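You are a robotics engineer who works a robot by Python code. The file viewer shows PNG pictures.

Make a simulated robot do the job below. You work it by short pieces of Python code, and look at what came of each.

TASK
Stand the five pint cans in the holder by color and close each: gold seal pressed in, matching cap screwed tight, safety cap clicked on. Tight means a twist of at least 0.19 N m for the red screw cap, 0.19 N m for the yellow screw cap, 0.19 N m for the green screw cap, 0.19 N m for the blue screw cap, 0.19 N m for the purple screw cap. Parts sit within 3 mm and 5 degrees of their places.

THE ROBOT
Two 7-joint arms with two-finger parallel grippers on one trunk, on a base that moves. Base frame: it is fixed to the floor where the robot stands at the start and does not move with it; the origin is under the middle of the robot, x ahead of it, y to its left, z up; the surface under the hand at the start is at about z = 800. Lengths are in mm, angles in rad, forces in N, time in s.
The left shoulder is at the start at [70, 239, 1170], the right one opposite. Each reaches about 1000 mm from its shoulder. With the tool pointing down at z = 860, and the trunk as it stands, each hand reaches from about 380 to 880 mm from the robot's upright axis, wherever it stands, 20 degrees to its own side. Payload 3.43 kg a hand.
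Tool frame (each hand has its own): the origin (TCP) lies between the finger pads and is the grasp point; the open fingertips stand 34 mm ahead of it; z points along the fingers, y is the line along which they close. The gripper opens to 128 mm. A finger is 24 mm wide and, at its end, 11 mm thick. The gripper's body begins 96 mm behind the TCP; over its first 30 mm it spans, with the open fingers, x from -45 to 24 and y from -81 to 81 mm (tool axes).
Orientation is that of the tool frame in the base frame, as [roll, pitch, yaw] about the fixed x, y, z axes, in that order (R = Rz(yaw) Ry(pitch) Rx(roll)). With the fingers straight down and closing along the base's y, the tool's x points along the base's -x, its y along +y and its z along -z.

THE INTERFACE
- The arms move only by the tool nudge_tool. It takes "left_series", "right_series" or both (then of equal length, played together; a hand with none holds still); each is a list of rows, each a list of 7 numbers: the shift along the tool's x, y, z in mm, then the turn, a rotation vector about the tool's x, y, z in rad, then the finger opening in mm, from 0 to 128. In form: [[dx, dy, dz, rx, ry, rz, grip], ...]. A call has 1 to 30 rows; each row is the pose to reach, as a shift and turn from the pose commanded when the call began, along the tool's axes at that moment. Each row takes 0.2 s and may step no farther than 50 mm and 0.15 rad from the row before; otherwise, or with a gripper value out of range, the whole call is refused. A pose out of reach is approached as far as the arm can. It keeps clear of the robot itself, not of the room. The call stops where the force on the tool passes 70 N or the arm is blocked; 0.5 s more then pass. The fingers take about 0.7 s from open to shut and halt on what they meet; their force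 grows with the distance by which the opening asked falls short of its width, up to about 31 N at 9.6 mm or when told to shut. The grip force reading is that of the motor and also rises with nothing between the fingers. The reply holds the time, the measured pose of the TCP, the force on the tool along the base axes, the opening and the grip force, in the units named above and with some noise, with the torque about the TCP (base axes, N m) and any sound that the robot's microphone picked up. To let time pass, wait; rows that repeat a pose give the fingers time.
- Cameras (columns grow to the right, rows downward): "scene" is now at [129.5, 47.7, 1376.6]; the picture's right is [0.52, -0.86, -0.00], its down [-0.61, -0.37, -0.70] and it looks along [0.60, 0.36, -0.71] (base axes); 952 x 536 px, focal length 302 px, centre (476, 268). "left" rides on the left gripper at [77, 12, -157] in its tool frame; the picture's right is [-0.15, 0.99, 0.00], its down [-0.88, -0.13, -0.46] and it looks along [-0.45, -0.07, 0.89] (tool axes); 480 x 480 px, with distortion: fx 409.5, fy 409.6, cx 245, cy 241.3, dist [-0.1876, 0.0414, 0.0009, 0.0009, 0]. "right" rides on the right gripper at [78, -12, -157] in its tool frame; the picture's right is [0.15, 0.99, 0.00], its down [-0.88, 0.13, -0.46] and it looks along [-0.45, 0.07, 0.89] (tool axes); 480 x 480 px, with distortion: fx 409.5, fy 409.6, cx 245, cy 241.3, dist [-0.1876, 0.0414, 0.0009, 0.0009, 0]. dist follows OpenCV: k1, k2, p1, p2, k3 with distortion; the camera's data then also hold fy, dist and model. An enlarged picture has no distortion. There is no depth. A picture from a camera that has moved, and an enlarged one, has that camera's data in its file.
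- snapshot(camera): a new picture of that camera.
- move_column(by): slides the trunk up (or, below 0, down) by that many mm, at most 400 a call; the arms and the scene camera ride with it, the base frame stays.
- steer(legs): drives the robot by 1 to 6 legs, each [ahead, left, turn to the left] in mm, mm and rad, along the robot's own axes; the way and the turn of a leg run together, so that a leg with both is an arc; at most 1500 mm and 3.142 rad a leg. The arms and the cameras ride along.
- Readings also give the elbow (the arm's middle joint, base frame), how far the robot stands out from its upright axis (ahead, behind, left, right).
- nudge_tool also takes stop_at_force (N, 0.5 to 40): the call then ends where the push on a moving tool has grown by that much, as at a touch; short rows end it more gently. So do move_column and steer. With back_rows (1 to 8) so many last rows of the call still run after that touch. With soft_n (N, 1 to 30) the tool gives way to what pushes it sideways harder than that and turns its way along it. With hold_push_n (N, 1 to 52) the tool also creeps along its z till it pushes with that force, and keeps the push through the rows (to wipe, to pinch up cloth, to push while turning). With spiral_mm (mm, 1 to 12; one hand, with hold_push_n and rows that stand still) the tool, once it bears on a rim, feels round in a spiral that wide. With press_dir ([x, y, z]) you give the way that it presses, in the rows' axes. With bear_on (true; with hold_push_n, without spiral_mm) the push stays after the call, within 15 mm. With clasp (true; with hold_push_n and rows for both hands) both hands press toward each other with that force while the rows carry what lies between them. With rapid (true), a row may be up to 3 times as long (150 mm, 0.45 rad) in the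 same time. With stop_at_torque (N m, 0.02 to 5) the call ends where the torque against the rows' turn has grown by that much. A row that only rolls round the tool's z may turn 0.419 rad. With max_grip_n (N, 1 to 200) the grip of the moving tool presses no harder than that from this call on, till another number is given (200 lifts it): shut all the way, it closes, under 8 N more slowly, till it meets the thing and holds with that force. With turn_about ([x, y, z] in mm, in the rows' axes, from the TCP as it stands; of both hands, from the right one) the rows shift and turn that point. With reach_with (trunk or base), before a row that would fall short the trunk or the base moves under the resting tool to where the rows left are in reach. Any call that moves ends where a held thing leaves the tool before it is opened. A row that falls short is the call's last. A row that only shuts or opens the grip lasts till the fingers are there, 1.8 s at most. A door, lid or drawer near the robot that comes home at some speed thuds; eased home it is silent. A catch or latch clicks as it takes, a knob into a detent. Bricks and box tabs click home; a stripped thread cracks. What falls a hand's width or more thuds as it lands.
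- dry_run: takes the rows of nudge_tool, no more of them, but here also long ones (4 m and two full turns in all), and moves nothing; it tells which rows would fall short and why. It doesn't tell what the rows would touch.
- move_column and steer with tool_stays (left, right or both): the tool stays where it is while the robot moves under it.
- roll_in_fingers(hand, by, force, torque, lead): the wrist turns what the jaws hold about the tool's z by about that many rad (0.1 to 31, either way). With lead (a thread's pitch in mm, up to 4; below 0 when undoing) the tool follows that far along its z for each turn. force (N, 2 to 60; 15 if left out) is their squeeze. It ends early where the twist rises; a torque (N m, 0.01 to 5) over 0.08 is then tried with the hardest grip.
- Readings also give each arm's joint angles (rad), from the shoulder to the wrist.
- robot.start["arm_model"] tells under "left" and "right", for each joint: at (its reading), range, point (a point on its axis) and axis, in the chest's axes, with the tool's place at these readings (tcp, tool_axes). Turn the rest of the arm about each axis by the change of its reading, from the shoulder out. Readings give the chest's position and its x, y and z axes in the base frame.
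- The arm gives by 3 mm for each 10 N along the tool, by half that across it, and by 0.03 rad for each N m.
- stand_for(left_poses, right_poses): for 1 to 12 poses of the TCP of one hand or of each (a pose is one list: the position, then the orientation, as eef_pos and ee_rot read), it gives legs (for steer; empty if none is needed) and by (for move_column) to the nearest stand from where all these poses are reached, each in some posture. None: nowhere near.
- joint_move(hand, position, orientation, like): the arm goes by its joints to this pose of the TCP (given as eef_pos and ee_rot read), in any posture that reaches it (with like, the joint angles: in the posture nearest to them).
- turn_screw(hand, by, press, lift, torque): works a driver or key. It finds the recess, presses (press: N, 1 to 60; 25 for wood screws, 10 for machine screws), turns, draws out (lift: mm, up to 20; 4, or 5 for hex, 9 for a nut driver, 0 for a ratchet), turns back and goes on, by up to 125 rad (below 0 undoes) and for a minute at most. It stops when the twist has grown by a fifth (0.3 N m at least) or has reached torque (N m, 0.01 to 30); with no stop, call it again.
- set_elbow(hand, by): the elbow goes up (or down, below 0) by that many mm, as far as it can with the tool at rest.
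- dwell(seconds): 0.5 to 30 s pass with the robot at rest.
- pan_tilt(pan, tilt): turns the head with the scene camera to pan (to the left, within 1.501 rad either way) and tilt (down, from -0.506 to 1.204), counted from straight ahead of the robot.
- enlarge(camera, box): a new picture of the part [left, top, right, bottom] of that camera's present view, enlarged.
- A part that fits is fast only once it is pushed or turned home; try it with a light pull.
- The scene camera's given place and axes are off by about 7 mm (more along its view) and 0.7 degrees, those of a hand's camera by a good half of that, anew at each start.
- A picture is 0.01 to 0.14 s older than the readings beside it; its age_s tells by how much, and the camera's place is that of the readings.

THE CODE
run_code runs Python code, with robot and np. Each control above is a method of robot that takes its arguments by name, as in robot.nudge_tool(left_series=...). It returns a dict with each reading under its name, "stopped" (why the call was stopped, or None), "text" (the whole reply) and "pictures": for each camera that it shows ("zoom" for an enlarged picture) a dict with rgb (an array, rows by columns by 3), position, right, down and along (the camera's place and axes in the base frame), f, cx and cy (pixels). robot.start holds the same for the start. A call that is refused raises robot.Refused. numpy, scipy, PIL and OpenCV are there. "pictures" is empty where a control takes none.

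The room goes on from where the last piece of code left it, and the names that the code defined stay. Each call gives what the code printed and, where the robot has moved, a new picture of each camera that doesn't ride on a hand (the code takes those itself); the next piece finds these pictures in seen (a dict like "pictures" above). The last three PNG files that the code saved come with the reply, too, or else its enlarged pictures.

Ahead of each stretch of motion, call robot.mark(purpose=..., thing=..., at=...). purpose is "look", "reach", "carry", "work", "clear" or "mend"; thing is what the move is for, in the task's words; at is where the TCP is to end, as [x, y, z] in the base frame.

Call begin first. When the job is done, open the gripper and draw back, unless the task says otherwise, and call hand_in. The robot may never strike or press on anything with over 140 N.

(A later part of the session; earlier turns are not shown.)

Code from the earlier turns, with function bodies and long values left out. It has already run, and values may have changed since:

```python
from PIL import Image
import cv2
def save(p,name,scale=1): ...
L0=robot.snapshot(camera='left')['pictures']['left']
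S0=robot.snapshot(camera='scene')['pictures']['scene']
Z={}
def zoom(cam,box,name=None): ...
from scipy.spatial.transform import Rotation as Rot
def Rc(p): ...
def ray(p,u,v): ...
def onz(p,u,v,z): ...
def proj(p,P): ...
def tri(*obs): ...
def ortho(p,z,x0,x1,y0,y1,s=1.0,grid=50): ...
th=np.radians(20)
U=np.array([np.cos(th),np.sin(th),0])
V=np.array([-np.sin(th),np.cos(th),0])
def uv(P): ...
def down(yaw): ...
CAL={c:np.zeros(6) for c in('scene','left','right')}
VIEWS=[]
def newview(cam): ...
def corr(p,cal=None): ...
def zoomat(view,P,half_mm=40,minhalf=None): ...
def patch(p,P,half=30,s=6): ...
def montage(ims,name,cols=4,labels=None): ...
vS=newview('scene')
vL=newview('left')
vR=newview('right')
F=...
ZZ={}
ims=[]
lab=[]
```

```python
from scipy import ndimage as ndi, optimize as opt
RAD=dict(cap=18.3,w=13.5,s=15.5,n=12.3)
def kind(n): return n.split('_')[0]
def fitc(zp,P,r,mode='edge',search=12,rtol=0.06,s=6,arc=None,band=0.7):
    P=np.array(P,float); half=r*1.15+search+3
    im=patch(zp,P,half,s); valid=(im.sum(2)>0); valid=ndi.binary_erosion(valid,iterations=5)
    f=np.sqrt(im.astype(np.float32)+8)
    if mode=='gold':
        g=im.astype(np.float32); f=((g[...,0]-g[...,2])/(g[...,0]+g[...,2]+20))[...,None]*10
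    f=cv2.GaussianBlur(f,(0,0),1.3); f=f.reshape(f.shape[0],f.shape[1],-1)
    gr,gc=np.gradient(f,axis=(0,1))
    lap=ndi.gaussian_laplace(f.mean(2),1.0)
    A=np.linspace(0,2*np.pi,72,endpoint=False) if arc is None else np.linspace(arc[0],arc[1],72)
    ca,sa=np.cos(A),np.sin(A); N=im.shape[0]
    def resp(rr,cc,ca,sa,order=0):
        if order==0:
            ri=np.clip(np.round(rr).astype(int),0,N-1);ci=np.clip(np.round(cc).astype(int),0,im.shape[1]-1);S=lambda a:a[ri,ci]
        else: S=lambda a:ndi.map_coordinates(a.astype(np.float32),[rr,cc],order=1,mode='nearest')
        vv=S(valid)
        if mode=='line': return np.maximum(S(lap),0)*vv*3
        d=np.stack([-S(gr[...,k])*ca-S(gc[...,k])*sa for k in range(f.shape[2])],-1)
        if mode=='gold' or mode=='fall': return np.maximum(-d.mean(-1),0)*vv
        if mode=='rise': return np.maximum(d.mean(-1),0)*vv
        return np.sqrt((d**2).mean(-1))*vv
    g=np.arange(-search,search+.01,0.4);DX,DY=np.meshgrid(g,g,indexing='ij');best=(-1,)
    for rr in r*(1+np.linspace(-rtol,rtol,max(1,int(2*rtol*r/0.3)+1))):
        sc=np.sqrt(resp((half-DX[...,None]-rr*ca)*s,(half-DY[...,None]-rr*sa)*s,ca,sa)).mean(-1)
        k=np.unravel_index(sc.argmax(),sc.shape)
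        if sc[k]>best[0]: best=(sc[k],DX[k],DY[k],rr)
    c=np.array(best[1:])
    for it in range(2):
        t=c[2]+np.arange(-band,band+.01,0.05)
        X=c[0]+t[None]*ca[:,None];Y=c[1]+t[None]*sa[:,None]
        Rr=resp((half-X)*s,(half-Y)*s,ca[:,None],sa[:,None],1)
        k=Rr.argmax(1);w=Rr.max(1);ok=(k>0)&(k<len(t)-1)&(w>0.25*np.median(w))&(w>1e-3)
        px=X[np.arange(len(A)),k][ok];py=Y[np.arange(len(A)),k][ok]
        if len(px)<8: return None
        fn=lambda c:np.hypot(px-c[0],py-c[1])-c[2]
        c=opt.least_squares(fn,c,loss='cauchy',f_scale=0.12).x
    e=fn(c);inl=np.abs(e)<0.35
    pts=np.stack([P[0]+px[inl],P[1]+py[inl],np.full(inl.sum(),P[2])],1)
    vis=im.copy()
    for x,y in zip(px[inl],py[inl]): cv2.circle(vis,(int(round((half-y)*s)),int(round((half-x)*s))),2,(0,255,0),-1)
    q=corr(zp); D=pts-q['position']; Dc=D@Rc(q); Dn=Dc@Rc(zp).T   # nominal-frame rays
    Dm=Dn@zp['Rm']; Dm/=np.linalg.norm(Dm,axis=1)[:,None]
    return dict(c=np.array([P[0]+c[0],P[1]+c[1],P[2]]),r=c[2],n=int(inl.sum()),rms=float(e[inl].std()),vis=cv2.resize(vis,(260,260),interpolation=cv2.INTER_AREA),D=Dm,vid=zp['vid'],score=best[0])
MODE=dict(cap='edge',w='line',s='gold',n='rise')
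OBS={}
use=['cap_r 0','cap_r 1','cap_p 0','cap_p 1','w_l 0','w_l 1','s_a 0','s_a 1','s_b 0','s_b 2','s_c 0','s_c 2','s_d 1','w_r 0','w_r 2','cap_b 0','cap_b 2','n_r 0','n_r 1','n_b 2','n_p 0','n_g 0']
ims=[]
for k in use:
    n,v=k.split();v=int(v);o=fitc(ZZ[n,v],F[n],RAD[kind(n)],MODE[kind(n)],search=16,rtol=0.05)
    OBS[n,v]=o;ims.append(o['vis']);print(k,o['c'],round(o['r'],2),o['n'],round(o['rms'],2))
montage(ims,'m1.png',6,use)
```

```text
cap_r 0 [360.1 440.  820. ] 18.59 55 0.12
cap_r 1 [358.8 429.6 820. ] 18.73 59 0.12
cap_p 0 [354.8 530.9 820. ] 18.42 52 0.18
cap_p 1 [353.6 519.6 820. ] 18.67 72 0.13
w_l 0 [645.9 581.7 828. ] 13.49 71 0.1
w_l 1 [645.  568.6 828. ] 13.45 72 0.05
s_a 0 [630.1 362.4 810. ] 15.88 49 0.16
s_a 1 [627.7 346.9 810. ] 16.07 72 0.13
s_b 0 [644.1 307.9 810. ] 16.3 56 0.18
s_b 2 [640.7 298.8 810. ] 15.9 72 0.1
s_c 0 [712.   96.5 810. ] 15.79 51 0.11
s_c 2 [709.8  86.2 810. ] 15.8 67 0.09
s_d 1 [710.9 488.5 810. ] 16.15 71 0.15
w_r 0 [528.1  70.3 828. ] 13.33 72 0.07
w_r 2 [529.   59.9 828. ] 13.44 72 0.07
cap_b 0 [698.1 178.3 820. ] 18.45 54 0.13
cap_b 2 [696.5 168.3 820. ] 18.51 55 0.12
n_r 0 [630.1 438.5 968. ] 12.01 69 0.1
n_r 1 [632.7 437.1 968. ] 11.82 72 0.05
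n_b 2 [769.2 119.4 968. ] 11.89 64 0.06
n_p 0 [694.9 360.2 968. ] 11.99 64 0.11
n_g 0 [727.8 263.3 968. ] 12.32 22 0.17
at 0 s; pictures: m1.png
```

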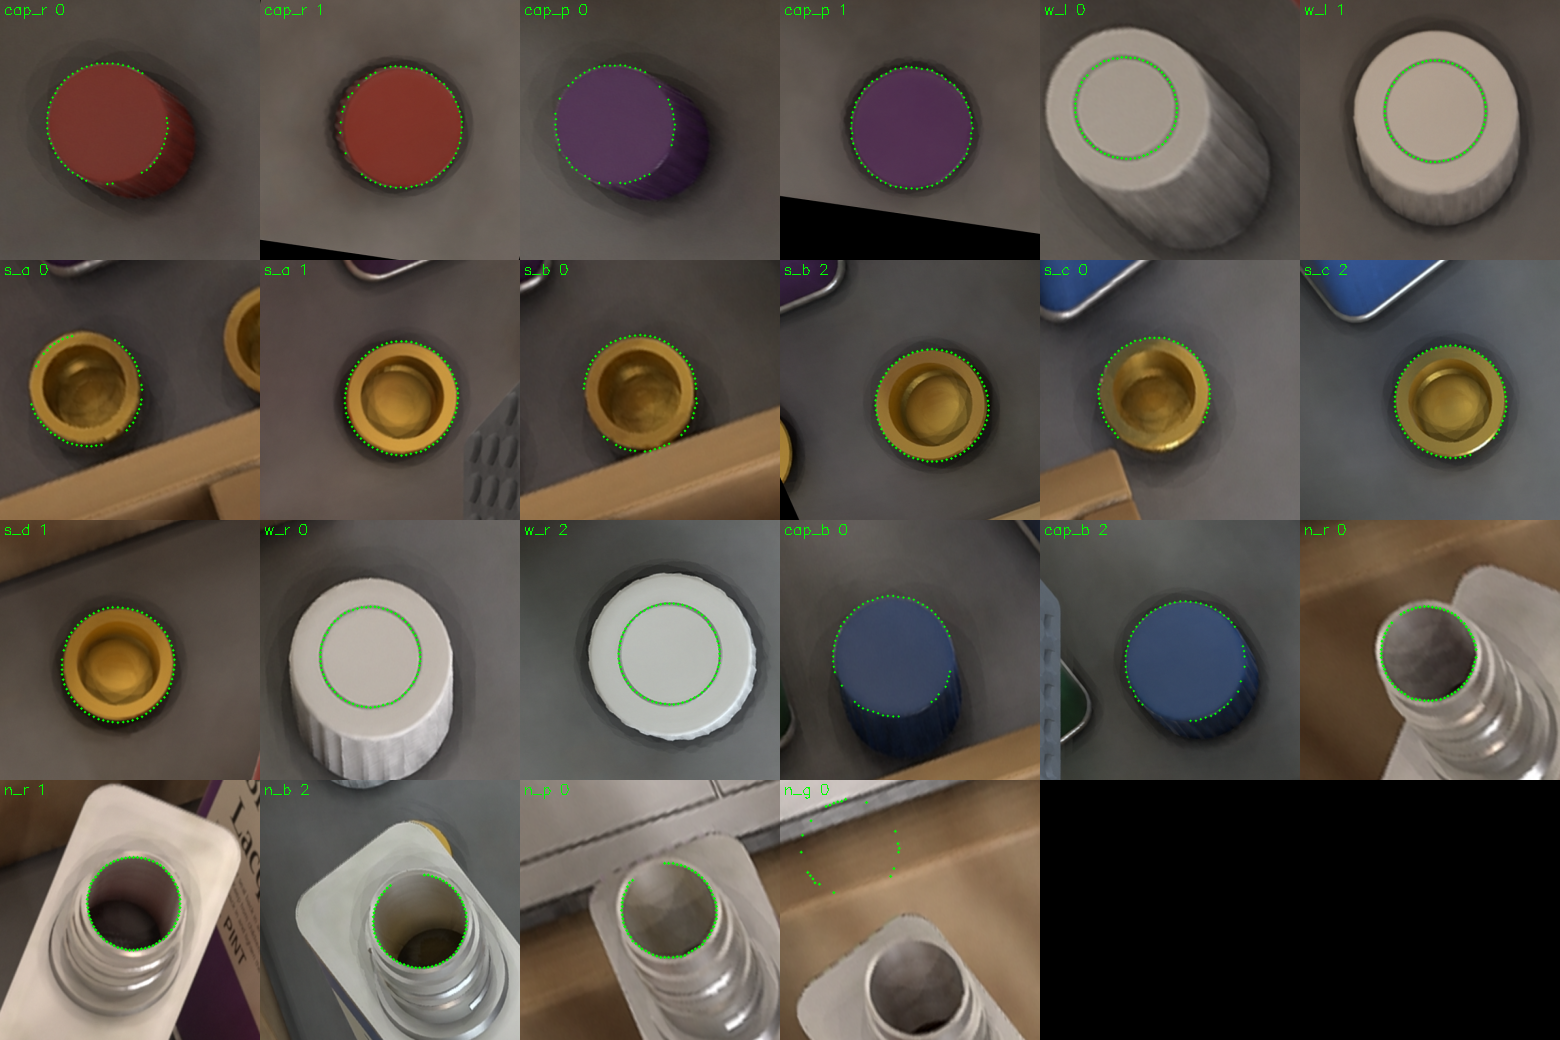

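```python
F['n_g']=[693,250,968]
z=zoomat(vS,F['n_g'],60);ZZ['n_g',0]=z
OBS['n_g',0]=fitc(z,F['n_g'],12,'rise',search=14)
ZG={}   # feature -> z group (default: its kind)
ZT=dict(cap=820.,w=828.,s=810.,n=968.); RAD['n']=11.9;RAD['s']=15.9;RAD['cap']=18.55;RAD['w']=13.45
ZPRI={}
VN={}
SIG=dict(cap=0.35,w=0.12,s=0.3,n=0.15)
def zg(n): return ZG.get(n,kind(n))
def obs_res(o,view,cal,vn,P,r):
    Rm=view['Rm']@Rot.from_rotvec(cal[3:]+vn[3:]).as_matrix(); O=np.array(view['position'])+view['Rm']@(cal[:3]+vn[:3])
    D=o['D']@Rm.T; X=O+D*((P[2]-O[2])/D[:,2])[:,None]
    d=X[:,:2]-P[:2]; rr=np.hypot(*d.T)
    # algebraic circle fit
    A=np.c_[2*d,np.ones(len(d))];sol=np.linalg.lstsq(A,rr**2,rcond=None)[0]
    return np.array([sol[0],sol[1],np.sqrt(max(sol[2]+sol[0]**2+sol[1]**2,1))-r]),np.linalg.norm(P-O)
def BA(verbose=True,extra=None):
    from scipy.sparse import lil_matrix
    names=sorted({k[0] for k in OBS}); groups=sorted({zg(n) for n in names}); kinds=sorted({kind(n) for n in names}); vids=sorted({k[1] for k in OBS}); cams=list(CAL)
    idx={};x0=[]
    def add(k,v):
        idx[k]=np.arange(len(x0),len(x0)+len(v));x0.extend(v)
    for c in cams: add(('c',c),CAL[c])
    for n in names: add(('p',n),F[n][:2])
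    for g in groups: add(('z',g),[ZT[g]])
    for k in kinds: add(('r',k),[RAD[k]])
    for v in vids: add(('v',v),VN.get(v,np.zeros(6)))
    x0=np.array(x0,float); blocks=[]
    for (n,v),o in OBS.items():
        c=VIEWS[v]['cam']
        def fn(x,n=n,v=v,o=o,c=c):
            P=np.r_[x[idx['p',n]],x[idx['z',zg(n)]]]
            e,dist=obs_res(o,VIEWS[v],x[idx['c',c]],x[idx['v',v]],P,x[idx['r',kind(n)]][0])
            s=SIG[kind(n)]*max(0.6,dist/450)*o.get('sig',1)
            return e/np.array([s,s,s*0.7])
        blocks.append((fn,np.r_[idx['p',n],idx['z',zg(n)],idx['c',c],idx['v',v],idx['r',kind(n)]],(n,v)))
    for c in cams:
        sg=np.array([4,4,6,.007,.007,.007]) if c.startswith('scene') else np.array([2.5,2.5,3,.004,.004,.004])
        blocks.append((lambda x,c=c,sg=sg:x[idx['c',c]]/sg,idx['c',c],None))
    for v in vids:
        sg=np.array([.25,.25,.25,.0008,.0008,.0008])*(2 if VIEWS[v]['cam'].startswith('scene') else 1)
        blocks.append((lambda x,v=v,sg=sg:x[idx['v',v]]/sg,idx['v',v],None))
    for g in groups:
        m,s=ZPRI.get(g,(ZT[g],100))
        blocks.append((lambda x,g=g,m=m,s=s:(x[idx['z',g]]-m)/s,idx['z',g],None))
    for fn,keys in (extra or EXTRA):
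        ii=np.concatenate([idx[k] for k in keys]); blocks.append((lambda x,fn=fn,keys=keys:fn(*[x[idx[k]] for k in keys]),ii,None))
    x=x0.copy(); step=np.full(len(x),1e-3)
    for k,ii in idx.items():
        if k[0] in'cv': step[ii[3:]]=1e-6
    for it in range(8):
        H=np.zeros((len(x),len(x)));g=np.zeros(len(x));cost=0
        for fn,ii,tag in blocks:
            r0=fn(x);J=np.zeros((len(r0),len(ii)))
            for j,i in enumerate(ii):
                x[i]+=step[i];J[:,j]=(fn(x)-r0)/step[i];x[i]-=step[i]
            w=1/np.sqrt(1+(r0/3)**2) if (tag and it>1) else np.ones(len(r0))
            J*=w[:,None];r0=r0*w;H[np.ix_(ii,ii)]+=J.T@J;g[ii]+=J.T@r0;cost+=r0@r0
        dx=-np.linalg.solve(H+1e-9*np.eye(len(x)),g);x+=dx
        if it>2 and np.abs(dx).max()<0.01: break
    sd=np.sqrt(np.diag(np.linalg.inv(H)))
    for c in cams: CAL[c]=x[idx['c',c]].copy()
    for g in groups: ZT[g]=float(x[idx['z',g]][0])
    for k in kinds: RAD[k]=float(x[idx['r',k]][0])
    for v in vids: VN[v]=x[idx['v',v]].copy()
    for n in names: F[n]=np.r_[x[idx['p',n]],ZT[zg(n)]]
    print('cost',round(cost,1),'nobs',len(OBS)*3)
    for c in cams: print(c,CAL[c][:3],CAL[c][3:]*1000,'sd',sd[idx['c',c]]*[1,1,1,1e3,1e3,1e3])
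    print({g:(round(ZT[g],1),round(float(sd[idx['z',g]][0]),1)) for g in groups},{k:round(RAD[k],2) for k in kinds})
    if verbose:
        for n in names:
            if verbose is True or n in verbose: print(n,F[n],sd[idx['p',n]],uv(F[n])[:2])
    bad=[(tag,fn(x).round(1).tolist()) for fn,ii,tag in blocks if tag and np.abs(fn(x)).max()>3]
    if bad: print('outliers',bad)
EXTRA=[]
BA()
# fingertip views
a=zoomat(vL,np.array([461.4,524.2-64,1146.8-25]),30);b=zoomat(vL,np.array([461.4,524.2+64,1146.8-25]),30)
c=zoomat(vS,np.array([461.4,524.2,1146.8-25]),110);d=zoomat(vS,np.array([565.2,22.1,1121.2-25]),100)
montage([a['rgb'],b['rgb']],'m1.png',2);save(c,'c.png');save(d,'d.png')
```

```text
cost 11.3 nobs 66
scene [ 2.4 -1.1 -4.3] [-7.7  7.4 -1.1] sd [2.6 2.6 3.  2.8 3.5 2.9]
left [0.1 0.1 0.1] [ 1.9  1.8 -3.3] sd [2.4 2.  2.1 3.1 3.5 2.8]
right [ 0.8 -0.6  0.9] [ 0.5 -2.6  2. ] sd [2.3 2.1 2.2 3.4 3.3 3. ]
{'cap': (820.4, 3.9), 'n': (958.9, 3.0), 's': (812.7, 4.1), 'w': (825.6, 4.0)} {'cap': 18.54, 'n': 12.15, 's': 15.83, 'w': 13.46}
cap_b [695.9 167.1 820.4] [3.3 2.2] [711.1 -81. ]
cap_p [353.1 519.7 820.4] [2.3 2.8] [509.6 367.6]
cap_r [358.6 429.8 820.4] [2.2 2.4] [483.9 281.2]
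n_b [776.3 121.5 958.9] [3.6 2.2] [ 771.  -151.3]
n_g [703.3 240.9 958.9] [3. 2.] [743.3 -14.2]
n_p [705.1 356.3 958.9] [3.  2.2] [784.4  93.7]
n_r [638.7 435.9 958.9] [2.7 2.4] [749.3 191.2]
s_a [625.8 349.4 812.7] [2.9 2.3] [707.5 114.3]
s_b [639.7 295.7 812.7] [2.9 2.3] [702.3  59. ]
s_c [707.8  84.9 812.7] [3.4 2.4] [ 694.2 -162.3]
s_d [707.9 490.4 812.7] [3.5 2.9] [832.9 218.7]
w_l [645.  570.1 825.6] [3.1 3.2] [801.1 315.1]
w_r [528.8  60.  825.6] [2.4 2.3] [ 517.5 -124.5]
at 0 s; pictures: m1.png, c.png, d.png
```

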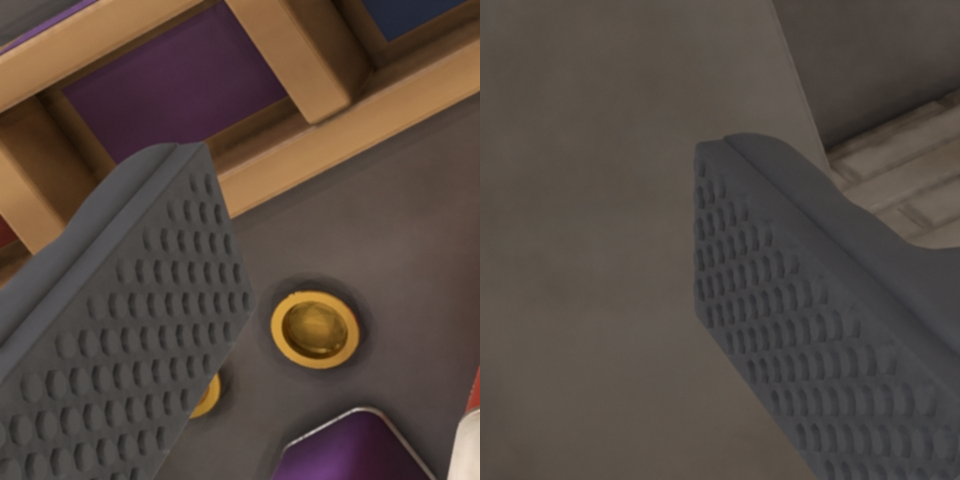

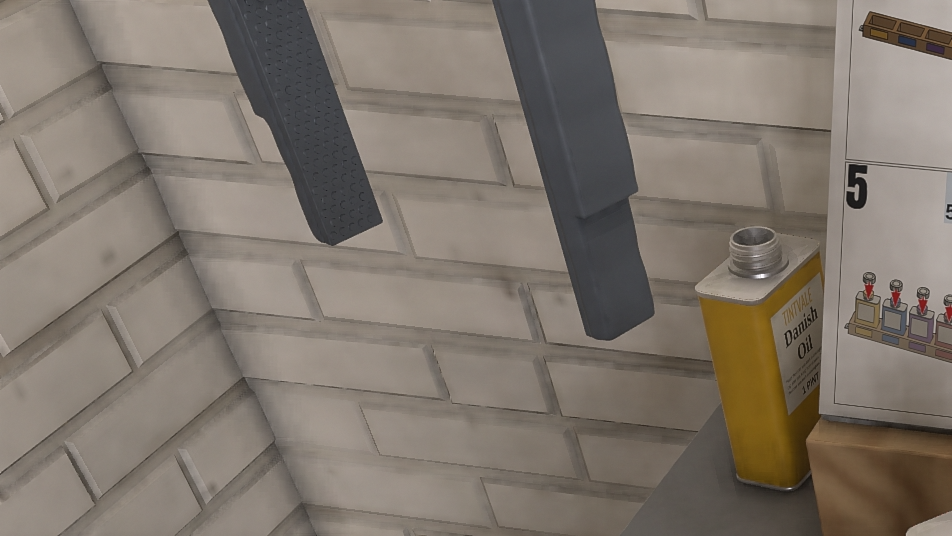

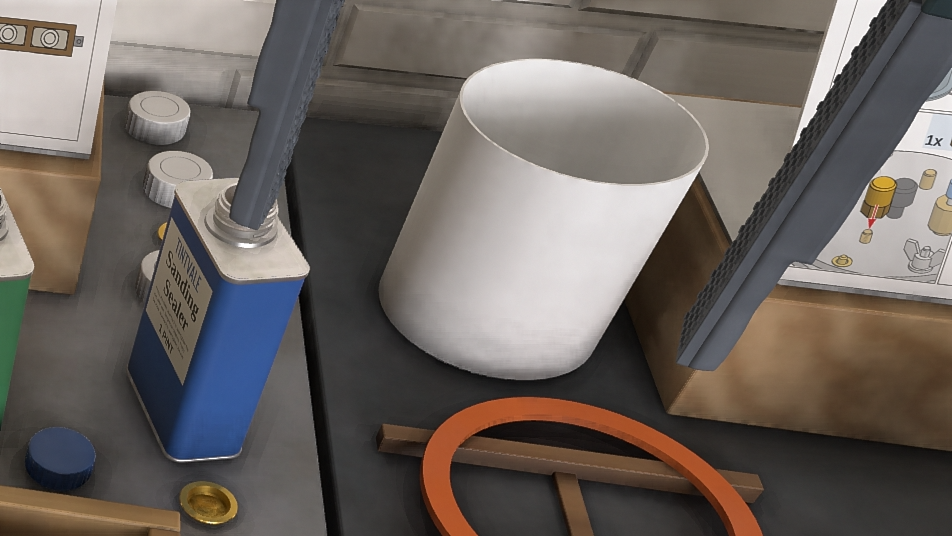

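```python
def tag(p,view):
    p=dict(p);p['cam']=view['cam'];p['Rm']=view['Rm'];p['vid']=view['vid'];p['dist']=None;return p
z1=corr(tag(Z['z1'],vS));z2=corr(tag(Z['z2'],vS));S=corr(vS);Lc=corr(vL);Rcc=corr(vR)
for n,(p,u,v,z) in dict(w_1=(z1,406,100,825.6),w_2=(z1,429,171,825.6),w_3=(z1,422,283,825.6),yel=(z1,438,246,812.7),n_y=(z2,418,63,959),blockL=(z2,488,374,805),blockR=(z1,307,316,805),tabback=(z1,400,96,805)).items():
    P=onz(p,u,v,z);print(n,P,uv(P));F[n]=P if n in('w_1','w_2','n_y') else None
F={k:v for k,v in F.items() if v is not None}
def onu(p,a,b,u0):
    o,d=ray(p,a,b);return o+d*(u0-o@U)/(d@U)
for u0 in (880,920,960):
    print(u0,[uv(onu(S,a,b,u0)) for a,b in[(415,74),(573,84),(410,187),(553,205)]])
ims=[];lab=[]
for n in['n_y','n_r','n_p','n_g','n_b']:
    for v in(vS,vL,vR):
        P=np.array(F[n],float);P[2]=938
        z=zoomat(v,P,70)
        if z is not None: ZZ['top'+n,v['vid']]=z;ims.append(ortho(corr(z),938,P[0]-60,P[0]+60,P[1]-60,P[1]+60,3,20));lab.append(n+str(v['vid']))
montage(ims,'m1.png',4,lab)
z=zoomat(vL,[790,690,830],130);save(z,'c.png')
```

```text
w_1 [1058.9  236.8  825.6] [1076.  -139.7  825.6]
w_2 [990.2 198.9 825.6] [ 998.5 -151.8  825.6]
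w_3 [883.  167.2 825.6] [ 887.  -144.9  825.6]
yel [939.  173.4 812.7] [ 941.7 -158.2  812.7]
n_y [786.8 716.4 959. ] [984.3 404.1 959. ]
blockL [704.4 620.7 805. ] [874.2 342.4 805. ]
blockR [848.6 217.3 805. ] [871.7 -86.  805. ]
tabback [1096.1  248.9  805. ] [1115.1 -141.   805. ]
880 [array([ 880. ,  278.6, 1199.9]), array([ 880. ,  -67.6, 1198.8]), array([880. , 336.3, 908.9]), array([880. , -81.5, 901.5])]
920 [array([ 920. ,  293.7, 1190.2]), array([ 920. ,  -71.2, 1189. ]), array([920. , 354.5, 883.6]), array([920. , -85.7, 875.7])]
960 [array([ 960. ,  308.8, 1180.5]), array([ 960. ,  -74.7, 1179.2]), array([960. , 372.7, 858.2]), array([960., -90., 850.])]
at 0 s; pictures: m1.png, c.png
```

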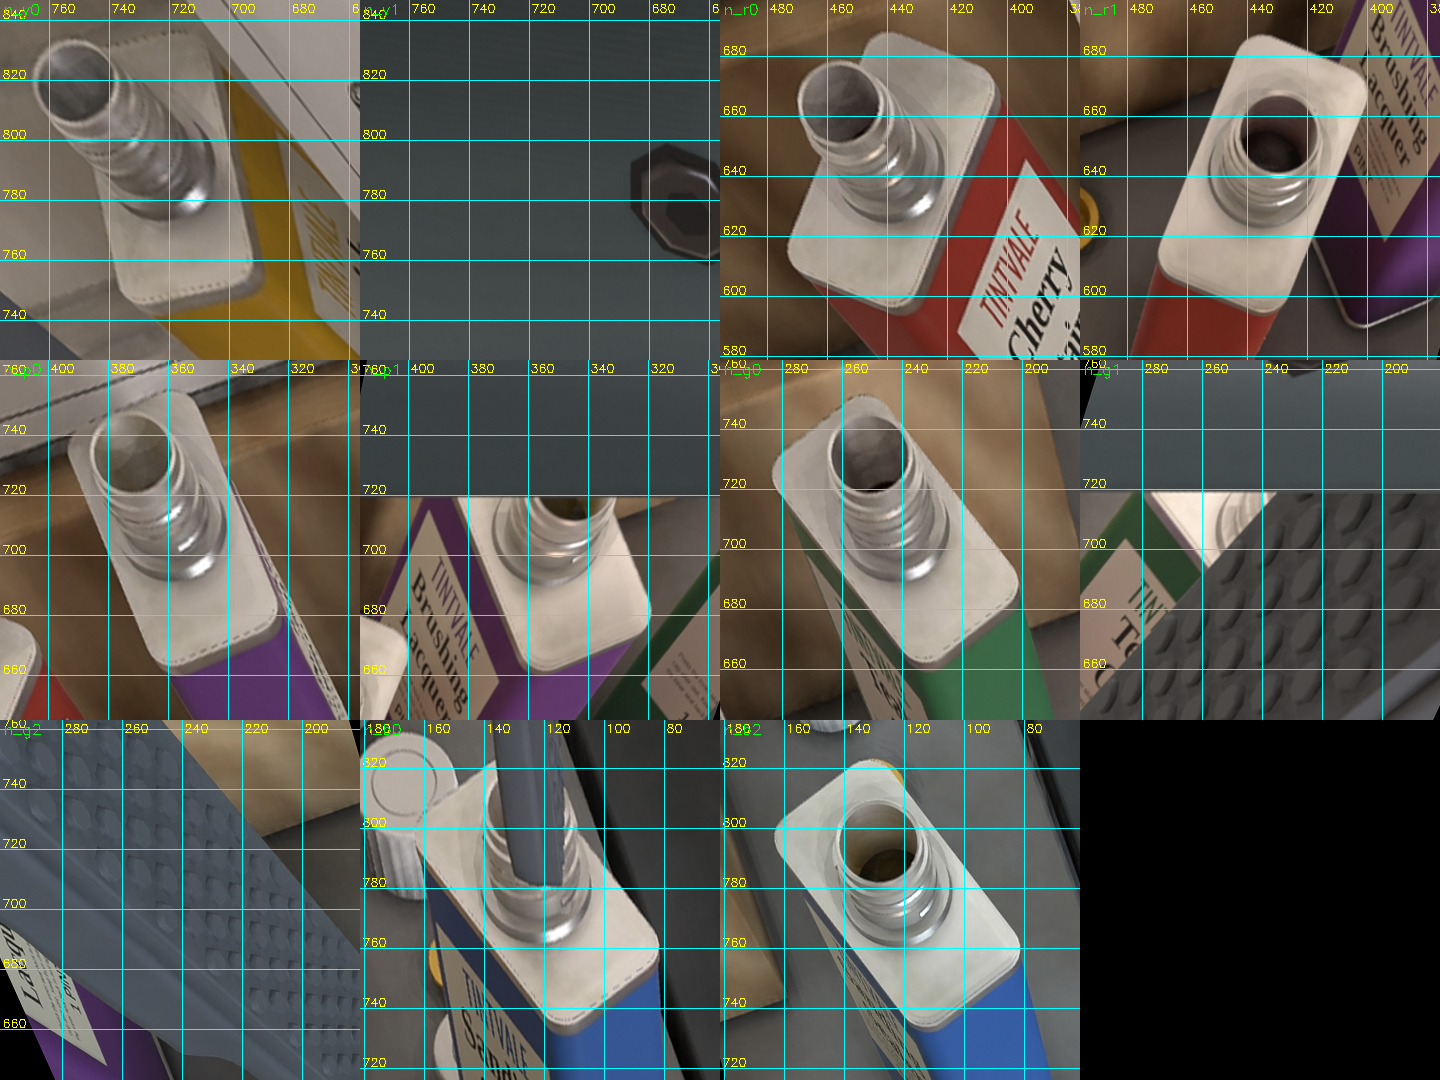

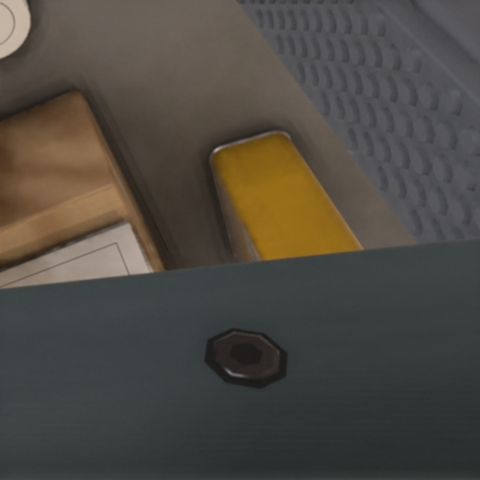

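```python
def W(u,v,z): return u*U+v*V+np.array([0,0,z])
def ori(yaw,tilt=0.,flip=False):
    "yaw: heading (base) of the tool's -x when down; tilt: fingers lean toward that heading"
    R=Rot.from_euler('z',yaw)*Rot.from_euler('y',-tilt)*Rot.from_euler('xyz',[np.pi,0,np.pi])
    return R*Rot.from_euler('z',np.pi) if flip else R
def pose(P,R): return list(map(float,P))+list(map(float,R.as_euler('xyz')))
print(ori(0,0.5).as_matrix().round(2).tolist())
for nm,l,r in [('w1 vert',None,[pose(W(1076,-140,841),ori(th))]),('w1 20',None,[pose(W(1076,-140,841),ori(th,.35))]),('w1 40',None,[pose(W(1076,-140,841),ori(th+.5,.7))]),('w2 vert',None,[pose(W(998,-152,841),ori(th))]),('yel vert',None,[pose(W(942,-158,841),ori(th))]),('y can',[pose(W(984,404,925),ori(.15))],None),('y can45',[pose(W(965,404,925),ori(.15,.78))],None),('w1 L',[pose(W(1076,-140,841),ori(th))],None)]:
    kw={}
    if l: kw['left_poses']=l
    if r: kw['right_poses']=r
    t=robot.stand_for(**kw);print(nm,t['text'].replace('\n',' '))
zoom('scene',[200,0,400,180],'g1');zoom('scene',[570,0,800,260],'g2');zoom('scene',[380,440,600,536],'g3')
```

```text
[[-0.88, 0.0, 0.48], [0.0, 1.0, 0.0], [-0.48, 0.0, -0.88]]
w1 vert legs: [[225.0, 225.0, 0.0], [0.0, 0.0, 1.047]] by: 0.0
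w1 20 legs: [[225.0, 225.0, 0.0], [0.0, 0.0, 0.524]] by: 0.0
w1 40 legs: [[225.0, 225.0, 0.0], [0.0, 0.0, 0.262]] by: -100.0
w2 vert legs: [[225.0, 225.0, 0.0], [0.0, 0.0, 0.524]] by: 0.0
yel vert legs: [[225.0, 225.0, 0.0], [0.0, 0.0, 0.262]] by: 0.0
y can legs: [[150.0, 225.0, 0.0]] by: 0.0
y can45 legs: [[75.0, 75.0, 0.0]] by: 0.0
w1 L legs: [[225.0, 225.0, 0.0], [0.0, 0.0, -0.524]] by: 0.0
at 0 s; pictures: scene, g1.png, g2.png, g3.png
```

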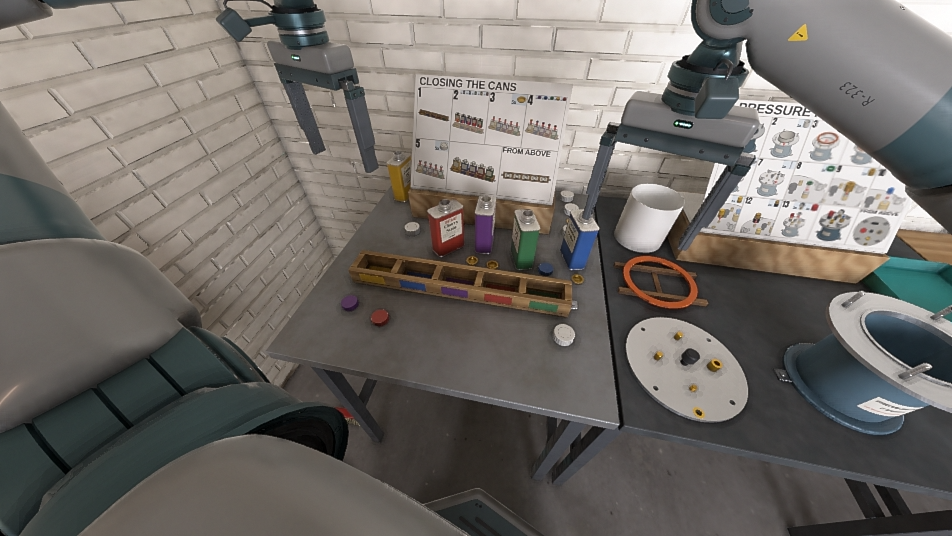

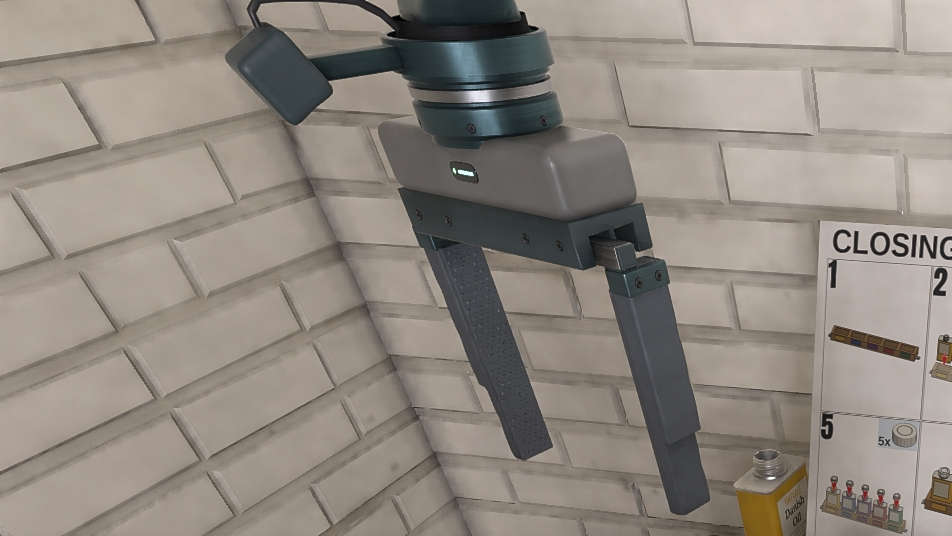

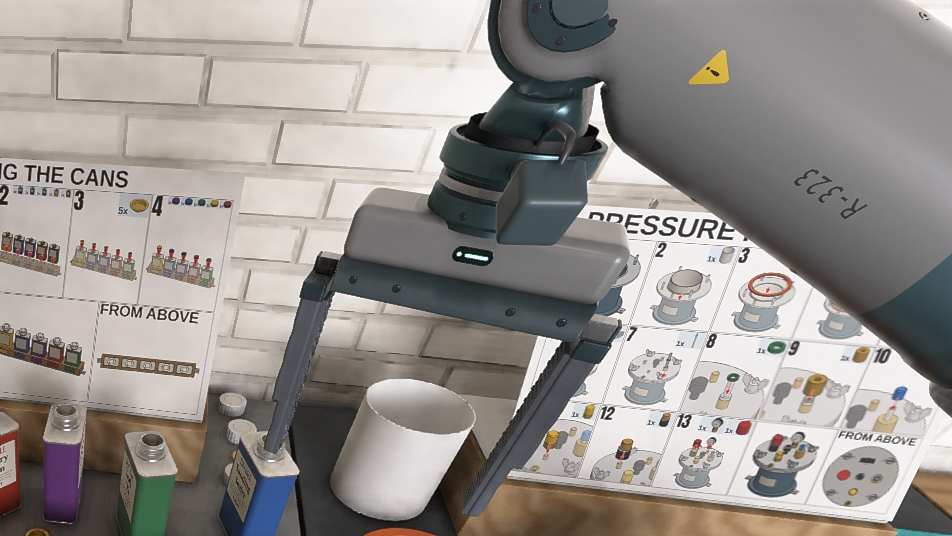

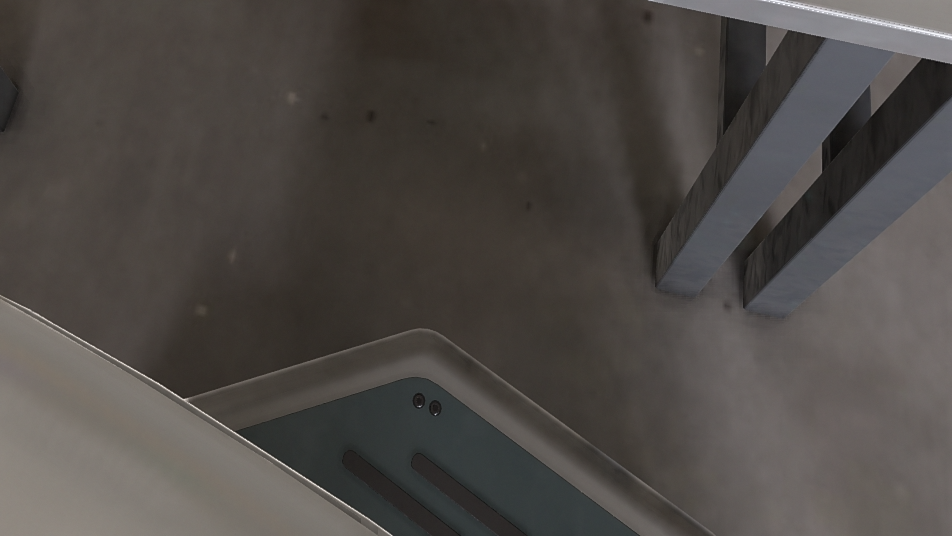

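```python
AM=robot.start['arm_model']
def fk(hand,q):
    m=AM[hand];R=np.eye(3);t=np.zeros(3);pts=[];axs=[]
    for i in range(7):
        p=np.array(m['point'][i]);a=np.array(m['axis'][i]);a=a/np.linalg.norm(a)
        pts.append(R@p+t);axs.append(R@a)
        Ri=Rot.from_rotvec(a*(q[i]-m['at'][i])).as_matrix()
        t=R@(p-Ri@p)+t;R=R@Ri
    return R@np.array(m['tcp'])+t,R@np.array(m['tool_axes']).T,np.array(pts),np.array(axs)
def ik(hand,P,R,q0,chest,iters=60):
    cp,cR=chest;Pc=cR.T@(P-cp);Rt=cR.T@R.as_matrix();q=np.array(q0,float);rg=np.array(AM[hand]['range'])
    for it in range(iters):
        p,r,pts,axs=fk(hand,q)
        e=np.r_[(Pc-p)/300,Rot.from_matrix(Rt@r.T).as_rotvec()]
        if np.abs(e).max()<1e-3: break
        J=np.r_[np.cross(axs,p-pts).T/300,axs.T]
        n=np.linalg.norm(e); e=e*min(1,0.3/n)
        dq=J.T@np.linalg.solve(J@J.T+1e-3*np.eye(6),e)
        lock=((q+dq<rg[:,0]+.03)&(dq<0))|((q+dq>rg[:,1]-.03)&(dq>0))
        if lock.any():
            J[:,lock]=0;dq=J.T@np.linalg.solve(J@J.T+1e-3*np.eye(6),e)
        q=np.clip(q+dq,rg[:,0]+.02,rg[:,1]-.02)
    p,r,pts,axs=fk(hand,q)
    return q,np.linalg.norm(Pc-p)+300*np.linalg.norm(Rot.from_matrix(Rt@r.T).as_rotvec()),pts@cR.T+cp
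ch=(W(180,135,1169),Rot.from_euler('z',th).as_matrix())
np.set_printoptions(precision=2,suppress=True)
def chain(hand,poses,q=None,chest=ch,P0=None,R0=None):
    q=np.array(AM[hand]['at']) if q is None else q
    p,r,_,_=fk(hand,q);P0=chest[1]@p+chest[0];R0=Rot.from_matrix(chest[1]@r)
    for nm,P,R in poses:
        rv=(R*R0.inv()).as_rotvec()
        for s in np.linspace(0,1,9)[1:]:
            q,e,pts=ik(hand,P0+(P-P0)*s,Rot.from_rotvec(rv*s)*R0,q,chest,20)
        print(hand,nm,'err',round(e),q,'elbow',uv(pts[3]).round());P0,R0=P,R
    return q
D=np.radians
for sg in(1,-1):
  chain('left',[('red',W(749,191,930),ori(D(-22))),('pk',W(603,30,930),ori(th+sg*D(90-1))),('purple',W(784,94,930),ori(D(22))),('pk',W(603,137,930),ori(th+sg*D(90))),('yel',W(965,404,925),ori(D(9),.7)),('pk',W(603,345,925),ori(th+sg*D(90),.7))])
  chain('right',[('green',W(743,-14,930),ori(D(35))),('pk',W(603,-75,930),ori(th+sg*D(90))),('blue',W(771,-151,930),ori(D(35))),('pk',W(603,240,930),ori(th+sg*D(90))),('yel',W(942,-158,841),ori(th)),('w1',W(1076,-140,830),ori(th+.4,.55))])
def orthoT(p,z,u0,u1,v0,v1,s=2.,grid=20):
    us=np.arange(u1,u0,-1/s);vs=np.arange(v1,v0,-1/s);A,B=np.meshgrid(us,vs,indexing='ij')
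    P=A[...,None]*U+B[...,None]*V+np.array([0,0,z]);m=proj(p,P).astype(np.float32)
    im=cv2.remap(np.ascontiguousarray(p['rgb']),m[...,0],m[...,1],cv2.INTER_CUBIC)
    if grid:
        for x in range(int(np.ceil(u0/grid))*grid,int(u1),grid):
            r=int(round((u1-x)*s));im[min(r,im.shape[0]-1),::4]=(0,255,255);cv2.putText(im,str(x),(2,r-2),0,0.35,(255,255,0),1)
        for y in range(int(np.ceil(v0/grid))*grid,int(v1),grid):
            c=int(round((v1-y)*s));im[::4,min(c,im.shape[1]-1)]=(0,255,255);cv2.putText(im,str(y),(c+2,12),0,0.35,(255,255,0),1)
    return im
hS=zoomat(vS,W(603,137,850),330);hL=zoomat(vL,W(603,290,850),150);hR=zoomat(vR,W(603,-30,850),130)
montage([orthoT(corr(h),850,540,660,-150,430,2.6) for h in(hS,hL,hR)],'m1.png',1)
```

```text
left red err 146 [-1.13  2.51  1.04  2.05  1.76 -1.    0.56] elbow [ 580.  602. 1311.]
left pk err 313 [-1.13  2.51  1.24  2.22  1.83 -0.96  2.84] elbow [ 579.  600. 1317.]
left purple err 257 [-1.13  2.51  1.08  2.05  1.76 -0.89  1.34] elbow [ 580.  601. 1312.]
left pk err 277 [-1.13  2.51  1.42  2.12  1.82 -1.27  2.86] elbow [ 578.  599. 1322.]
left yel err 7 [-1.13  2.54  0.63  1.64  1.09 -0.43  1.27] elbow [ 587.  597. 1303.]
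left pk err 188 [-1.13  2.54  0.97  2.14  1.72 -1.6   2.75] elbow [ 586.  593. 1311.]
right green err 0 [ 1.35  0.59 -1.28  1.89 -1.69  1.79 -2.14] elbow [ 613. -318. 1097.]
right pk err 49 [ 2.28  0.49 -2.55  2.47 -1.68  0.78 -2.93] elbow [ 557. -291. 1401.]
right blue err 0 [ 1.76  0.84 -1.85  1.82 -1.48  1.41 -2.45] elbow [ 552. -404. 1218.]
right pk err 0 [ 1.71  0.03 -1.72  1.92 -1.48  1.38 -2.84] elbow [ 671.  -86. 1225.]
right yel err 0 [ 1.55  0.5  -1.84  1.   -1.44  1.33 -2.65] elbow [ 637. -283. 1153.]
right w1 err 187 [ 1.44  0.61 -1.64  0.92 -1.78  0.8  -2.94] elbow [ 613. -325. 1119.]
left red err 146 [-1.13  2.51  1.04  2.05  1.76 -1.    0.56] elbow [ 580.  602. 1311.]
left pk err 284 [-1.13  2.51  1.17  2.36  1.69 -0.87  0.1 ] elbow [ 580.  600. 1315.]
left purple err 257 [-1.13  2.51  1.08  2.05  1.76 -0.89  1.34] elbow [ 580.  601. 1312.]
left pk err 169 [-1.13  2.51  1.12  2.36  1.68 -0.98  0.07] elbow [ 580.  601. 1313.]
left yel err 6 [-1.13  2.55  0.63  1.64  1.09 -0.43  1.27] elbow [ 587.  596. 1303.]
left pk err 0 [-0.75  2.54  0.03  2.29  0.62  0.35  0.6 ] elbow [ 508.  615. 1408.]
right green err 0 [ 1.35  0.59 -1.28  1.89 -1.69  1.79 -2.14] elbow [ 613. -318. 1097.]
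right pk err 0 [ 1.24  0.81 -1.18  2.37 -1.62  1.84 -0.07] elbow [ 549. -398. 1080.]
right blue err 0 [ 1.32  0.83 -1.22  1.82 -1.7   1.77 -2.45] elbow [ 552. -401. 1103.]
right pk err 0 [ 1.27 -0.   -1.29  1.92 -1.76  1.93  0.28] elbow [ 658.  -74. 1054.]
right yel err 0 [ 1.35  0.5  -1.37  1.   -1.79  1.55 -2.66] elbow [ 629. -285. 1091.]
right w1 err 160 [ 1.57  0.56 -2.07  0.91 -1.41  0.65 -2.97] elbow [ 625. -309. 1156.]
at 0 s; pictures: m1.png
```

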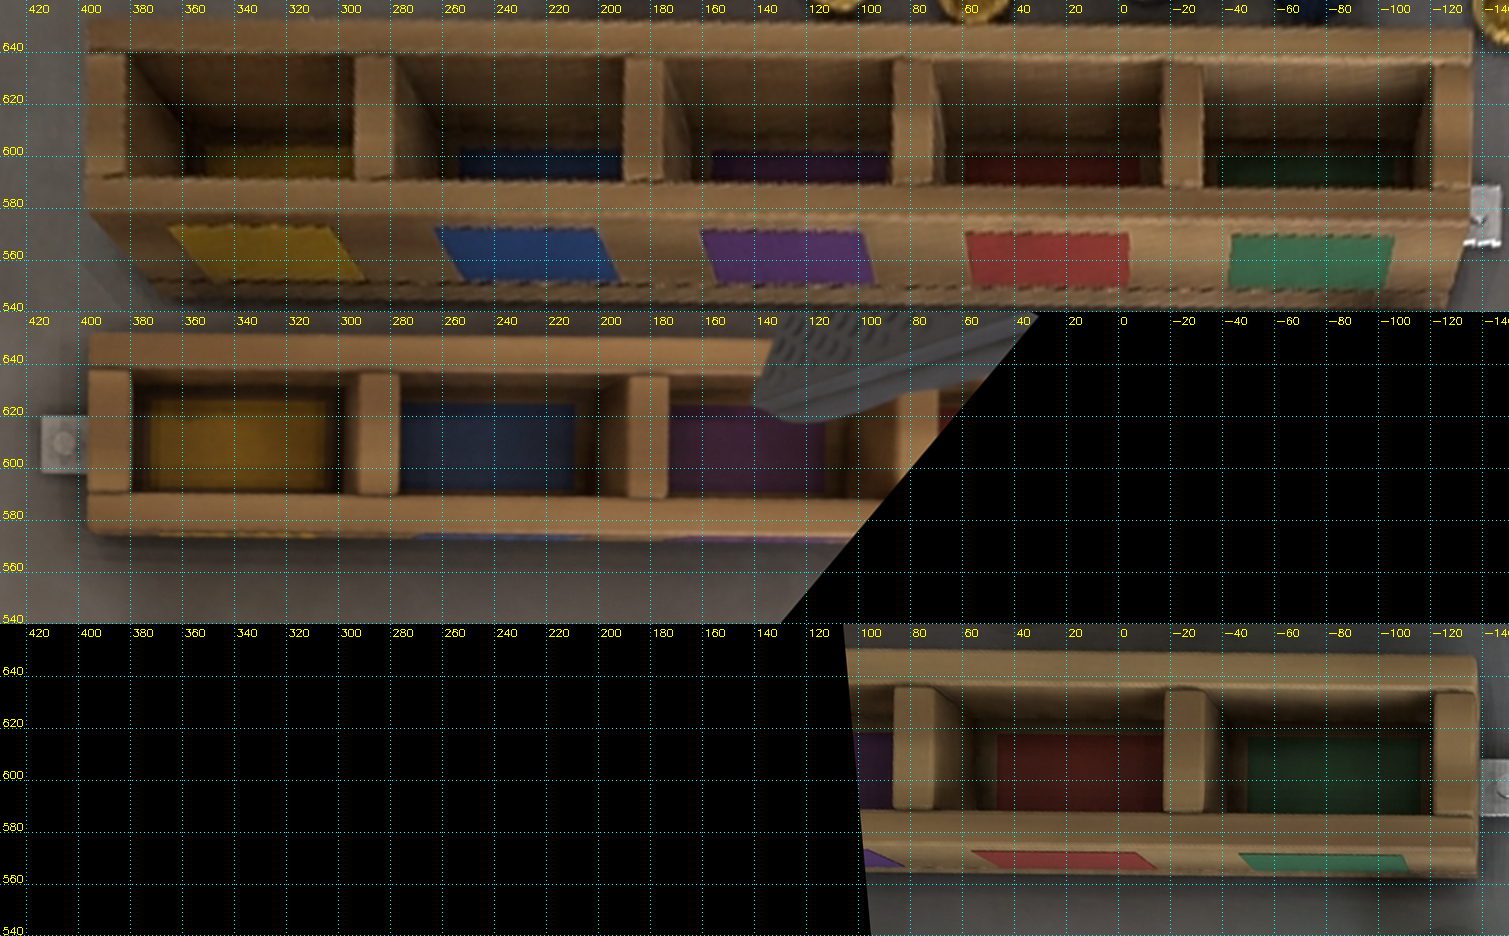

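```python
ST=dict(robot.start)
def upd(r):
    for k,v in r.items():
        if k not in('pictures',): ST[k]=v
    return r
def cur(h): return np.array(ST[h+'_eef_pos'],float),Rot.from_euler('xyz',ST[h+'_ee_rot'])
def torows(P0,R0,seq):
    return [list(map(float,np.r_[R0.inv().apply(P-P0),(R0.inv()*R).as_rotvec(),g])) for P,R,g in seq]
def rel(u,v,z,ub=180,vb=135): return np.array([u-ub,v-vb,z])
P0,R0=cur('left')
seq=[(rel(749,191,1050),ori(D(-42)),80),(rel(749,191,930),ori(D(-42)),80),(rel(749,191,1030),ori(D(-42)),80),(rel(611,30,1030),ori(D(-90)),80),(rel(611,30,930),ori(D(-90)),80),(rel(611,30,1030),ori(D(-90)),80),(rel(784,94,1030),ori(D(2)),80)]
print(robot.dry_run(left_series=torows(P0,R0,seq))['text'])
qL=np.array([1.4,0.6,-1.4,1.8,1.5,-1.7,1.0])
L_=[('red',W(749,191,930),ori(D(-22))),('pk',W(611,30,930),ori(th-D(90))),('purple',W(784,94,930),ori(D(22))),('pk',W(611,130,930),ori(th-D(90))),('yel',W(965,404,925),ori(D(9),.7)),('pk',W(611,345,925),ori(th-D(90),.7)),('sd',W(833,219,841),ori(th)),('ny',W(611,335,1000),ori(th)),('capr',W(484,281,841),ori(th)),('nr',W(611,27,1000),ori(th))]
q=chain('left',L_,qL)
```

```text
left hand would fall short: row 1, 2, 3, 4, 5, 6, 7 (row 1: joint 1, 2 at its end (1 is at the shoulder); short by 86.0 mm and 0.122 rad; the last pose is in reach with the trunk moved by 250.0 mm; with reach_with the robot looks for a place from which the rows are in reach)
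left red err 0 [ 1.45  0.41 -1.41  1.79  1.48 -1.7   0.63] elbow [ 650.  512. 1126.]
left pk err 0 [ 1.46  0.05 -1.47  1.91  1.5  -1.7   0.28] elbow [ 673.  360. 1125.]
left purple err 0 [ 1.45  0.16 -1.4   1.51  1.44 -1.71  1.36] elbow [ 671.  410. 1124.]
left pk err 0 [ 1.44  0.28 -1.45  2.12  1.51 -1.71  0.25] elbow [ 663.  461. 1122.]
left yel err 0 [ 1.22  0.77 -1.2   1.63  0.92 -1.13  0.67] elbow [ 558.  649. 1070.]
left pk err 0 [ 1.1   1.23 -1.22  2.27  1.81 -1.02 -0.67] elbow [ 405.  765. 1103.]
left sd err 0 [ 1.33  0.38 -1.44  1.47  1.35 -1.59  1.08] elbow [ 645.  500. 1078.]
left ny err 0 [ 1.49  0.81 -1.25  2.33  1.71 -1.79  1.53] elbow [ 564.  660. 1157.]
left capr err 57 [ 1.04  0.61 -1.37  2.48  1.3  -1.84  1.8 ] elbow [570. 591. 991.]
left nr err 0 [ 1.39 -0.02 -1.21  1.89  1.51 -1.97  1.86] elbow [ 669.  334. 1107.]
at 0 s; pictures: scene
```

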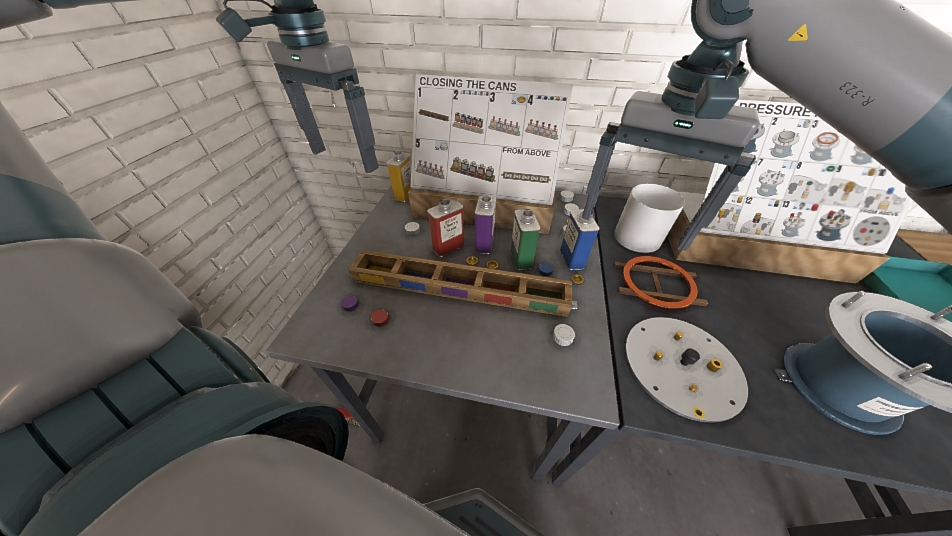

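```python
tgt=W(165,135,0); x,y,h=ST['robot x, y, heading']; dth=th-h
d=Rot.from_euler('z',-h-dth/2).apply(tgt-np.array([x,y,0]))/(np.sin(dth/2)/(dth/2))
print(d,dth)
robot.mark(purpose='reach',thing='pint cans',at=list(map(float,W(730,157,1200))))
r=upd(robot.move_column(by=80));print(r['stopped'])
r=upd(robot.steer(legs=[[float(d[0]),float(d[1]),float(dth)]]));print(r['text'])
r=upd(robot.pan_tilt(pan=0.0,tilt=0.9))
vS=newview('scene');vL=newview('left');vR=newview('right')
save(vL,'L.png',2);save(vR,'R.png',2)
```

```text
[141.69 162.78   0.  ] 0.3520658503988659
None
time_s: 4.2
left_eef_pos: [362.0, 832.6, 1228.6]
left_ee_rot: [-3.141, 0.0, -2.788]
left_contact_force: [-0.1, 0.4, -1.0]
left_ft_torque: [0.02, 0.02, -0.02]
left_width: 128.3
left_grip_force: 0.0
left_joint angles: [-0.161, 2.035, 0.335, 1.824, 2.051, -1.593, 0.375]
left_elbow: [22.8, 808.8, 1444.9]
right_eef_pos: [633.6, 397.9, 1201.4]
right_ee_rot: [-3.141, -0.002, -2.79]
right_contact_force: [0.0, 1.0, -0.4]
right_ft_torque: [0.0, 0.05, 0.02]
right_width: 127.8
right_grip_force: 0.0
right_joint angles: [1.676, 0.175, -1.187, 1.59, -1.454, 1.967, -1.682]
right_elbow: [672.4, 89.0, 1306.6]
trunk travel left (down, up): [-729.0, 211.0]
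robot x, y, heading: [112.8, 181.8, 0.358]
stands out: [609.0, 299.0, 702.0, 356.0]
chest position: [113.6, 185.1, 1249.2]
chest axes: [[0.9387, 0.3448, -0.0032], [-0.3448, 0.9387, -0.0012], [0.0026, 0.0022, 1.0]]
head pan, tilt: [0.543, 0.785]
at 6 s; pictures: scene, L.png, R.png
```

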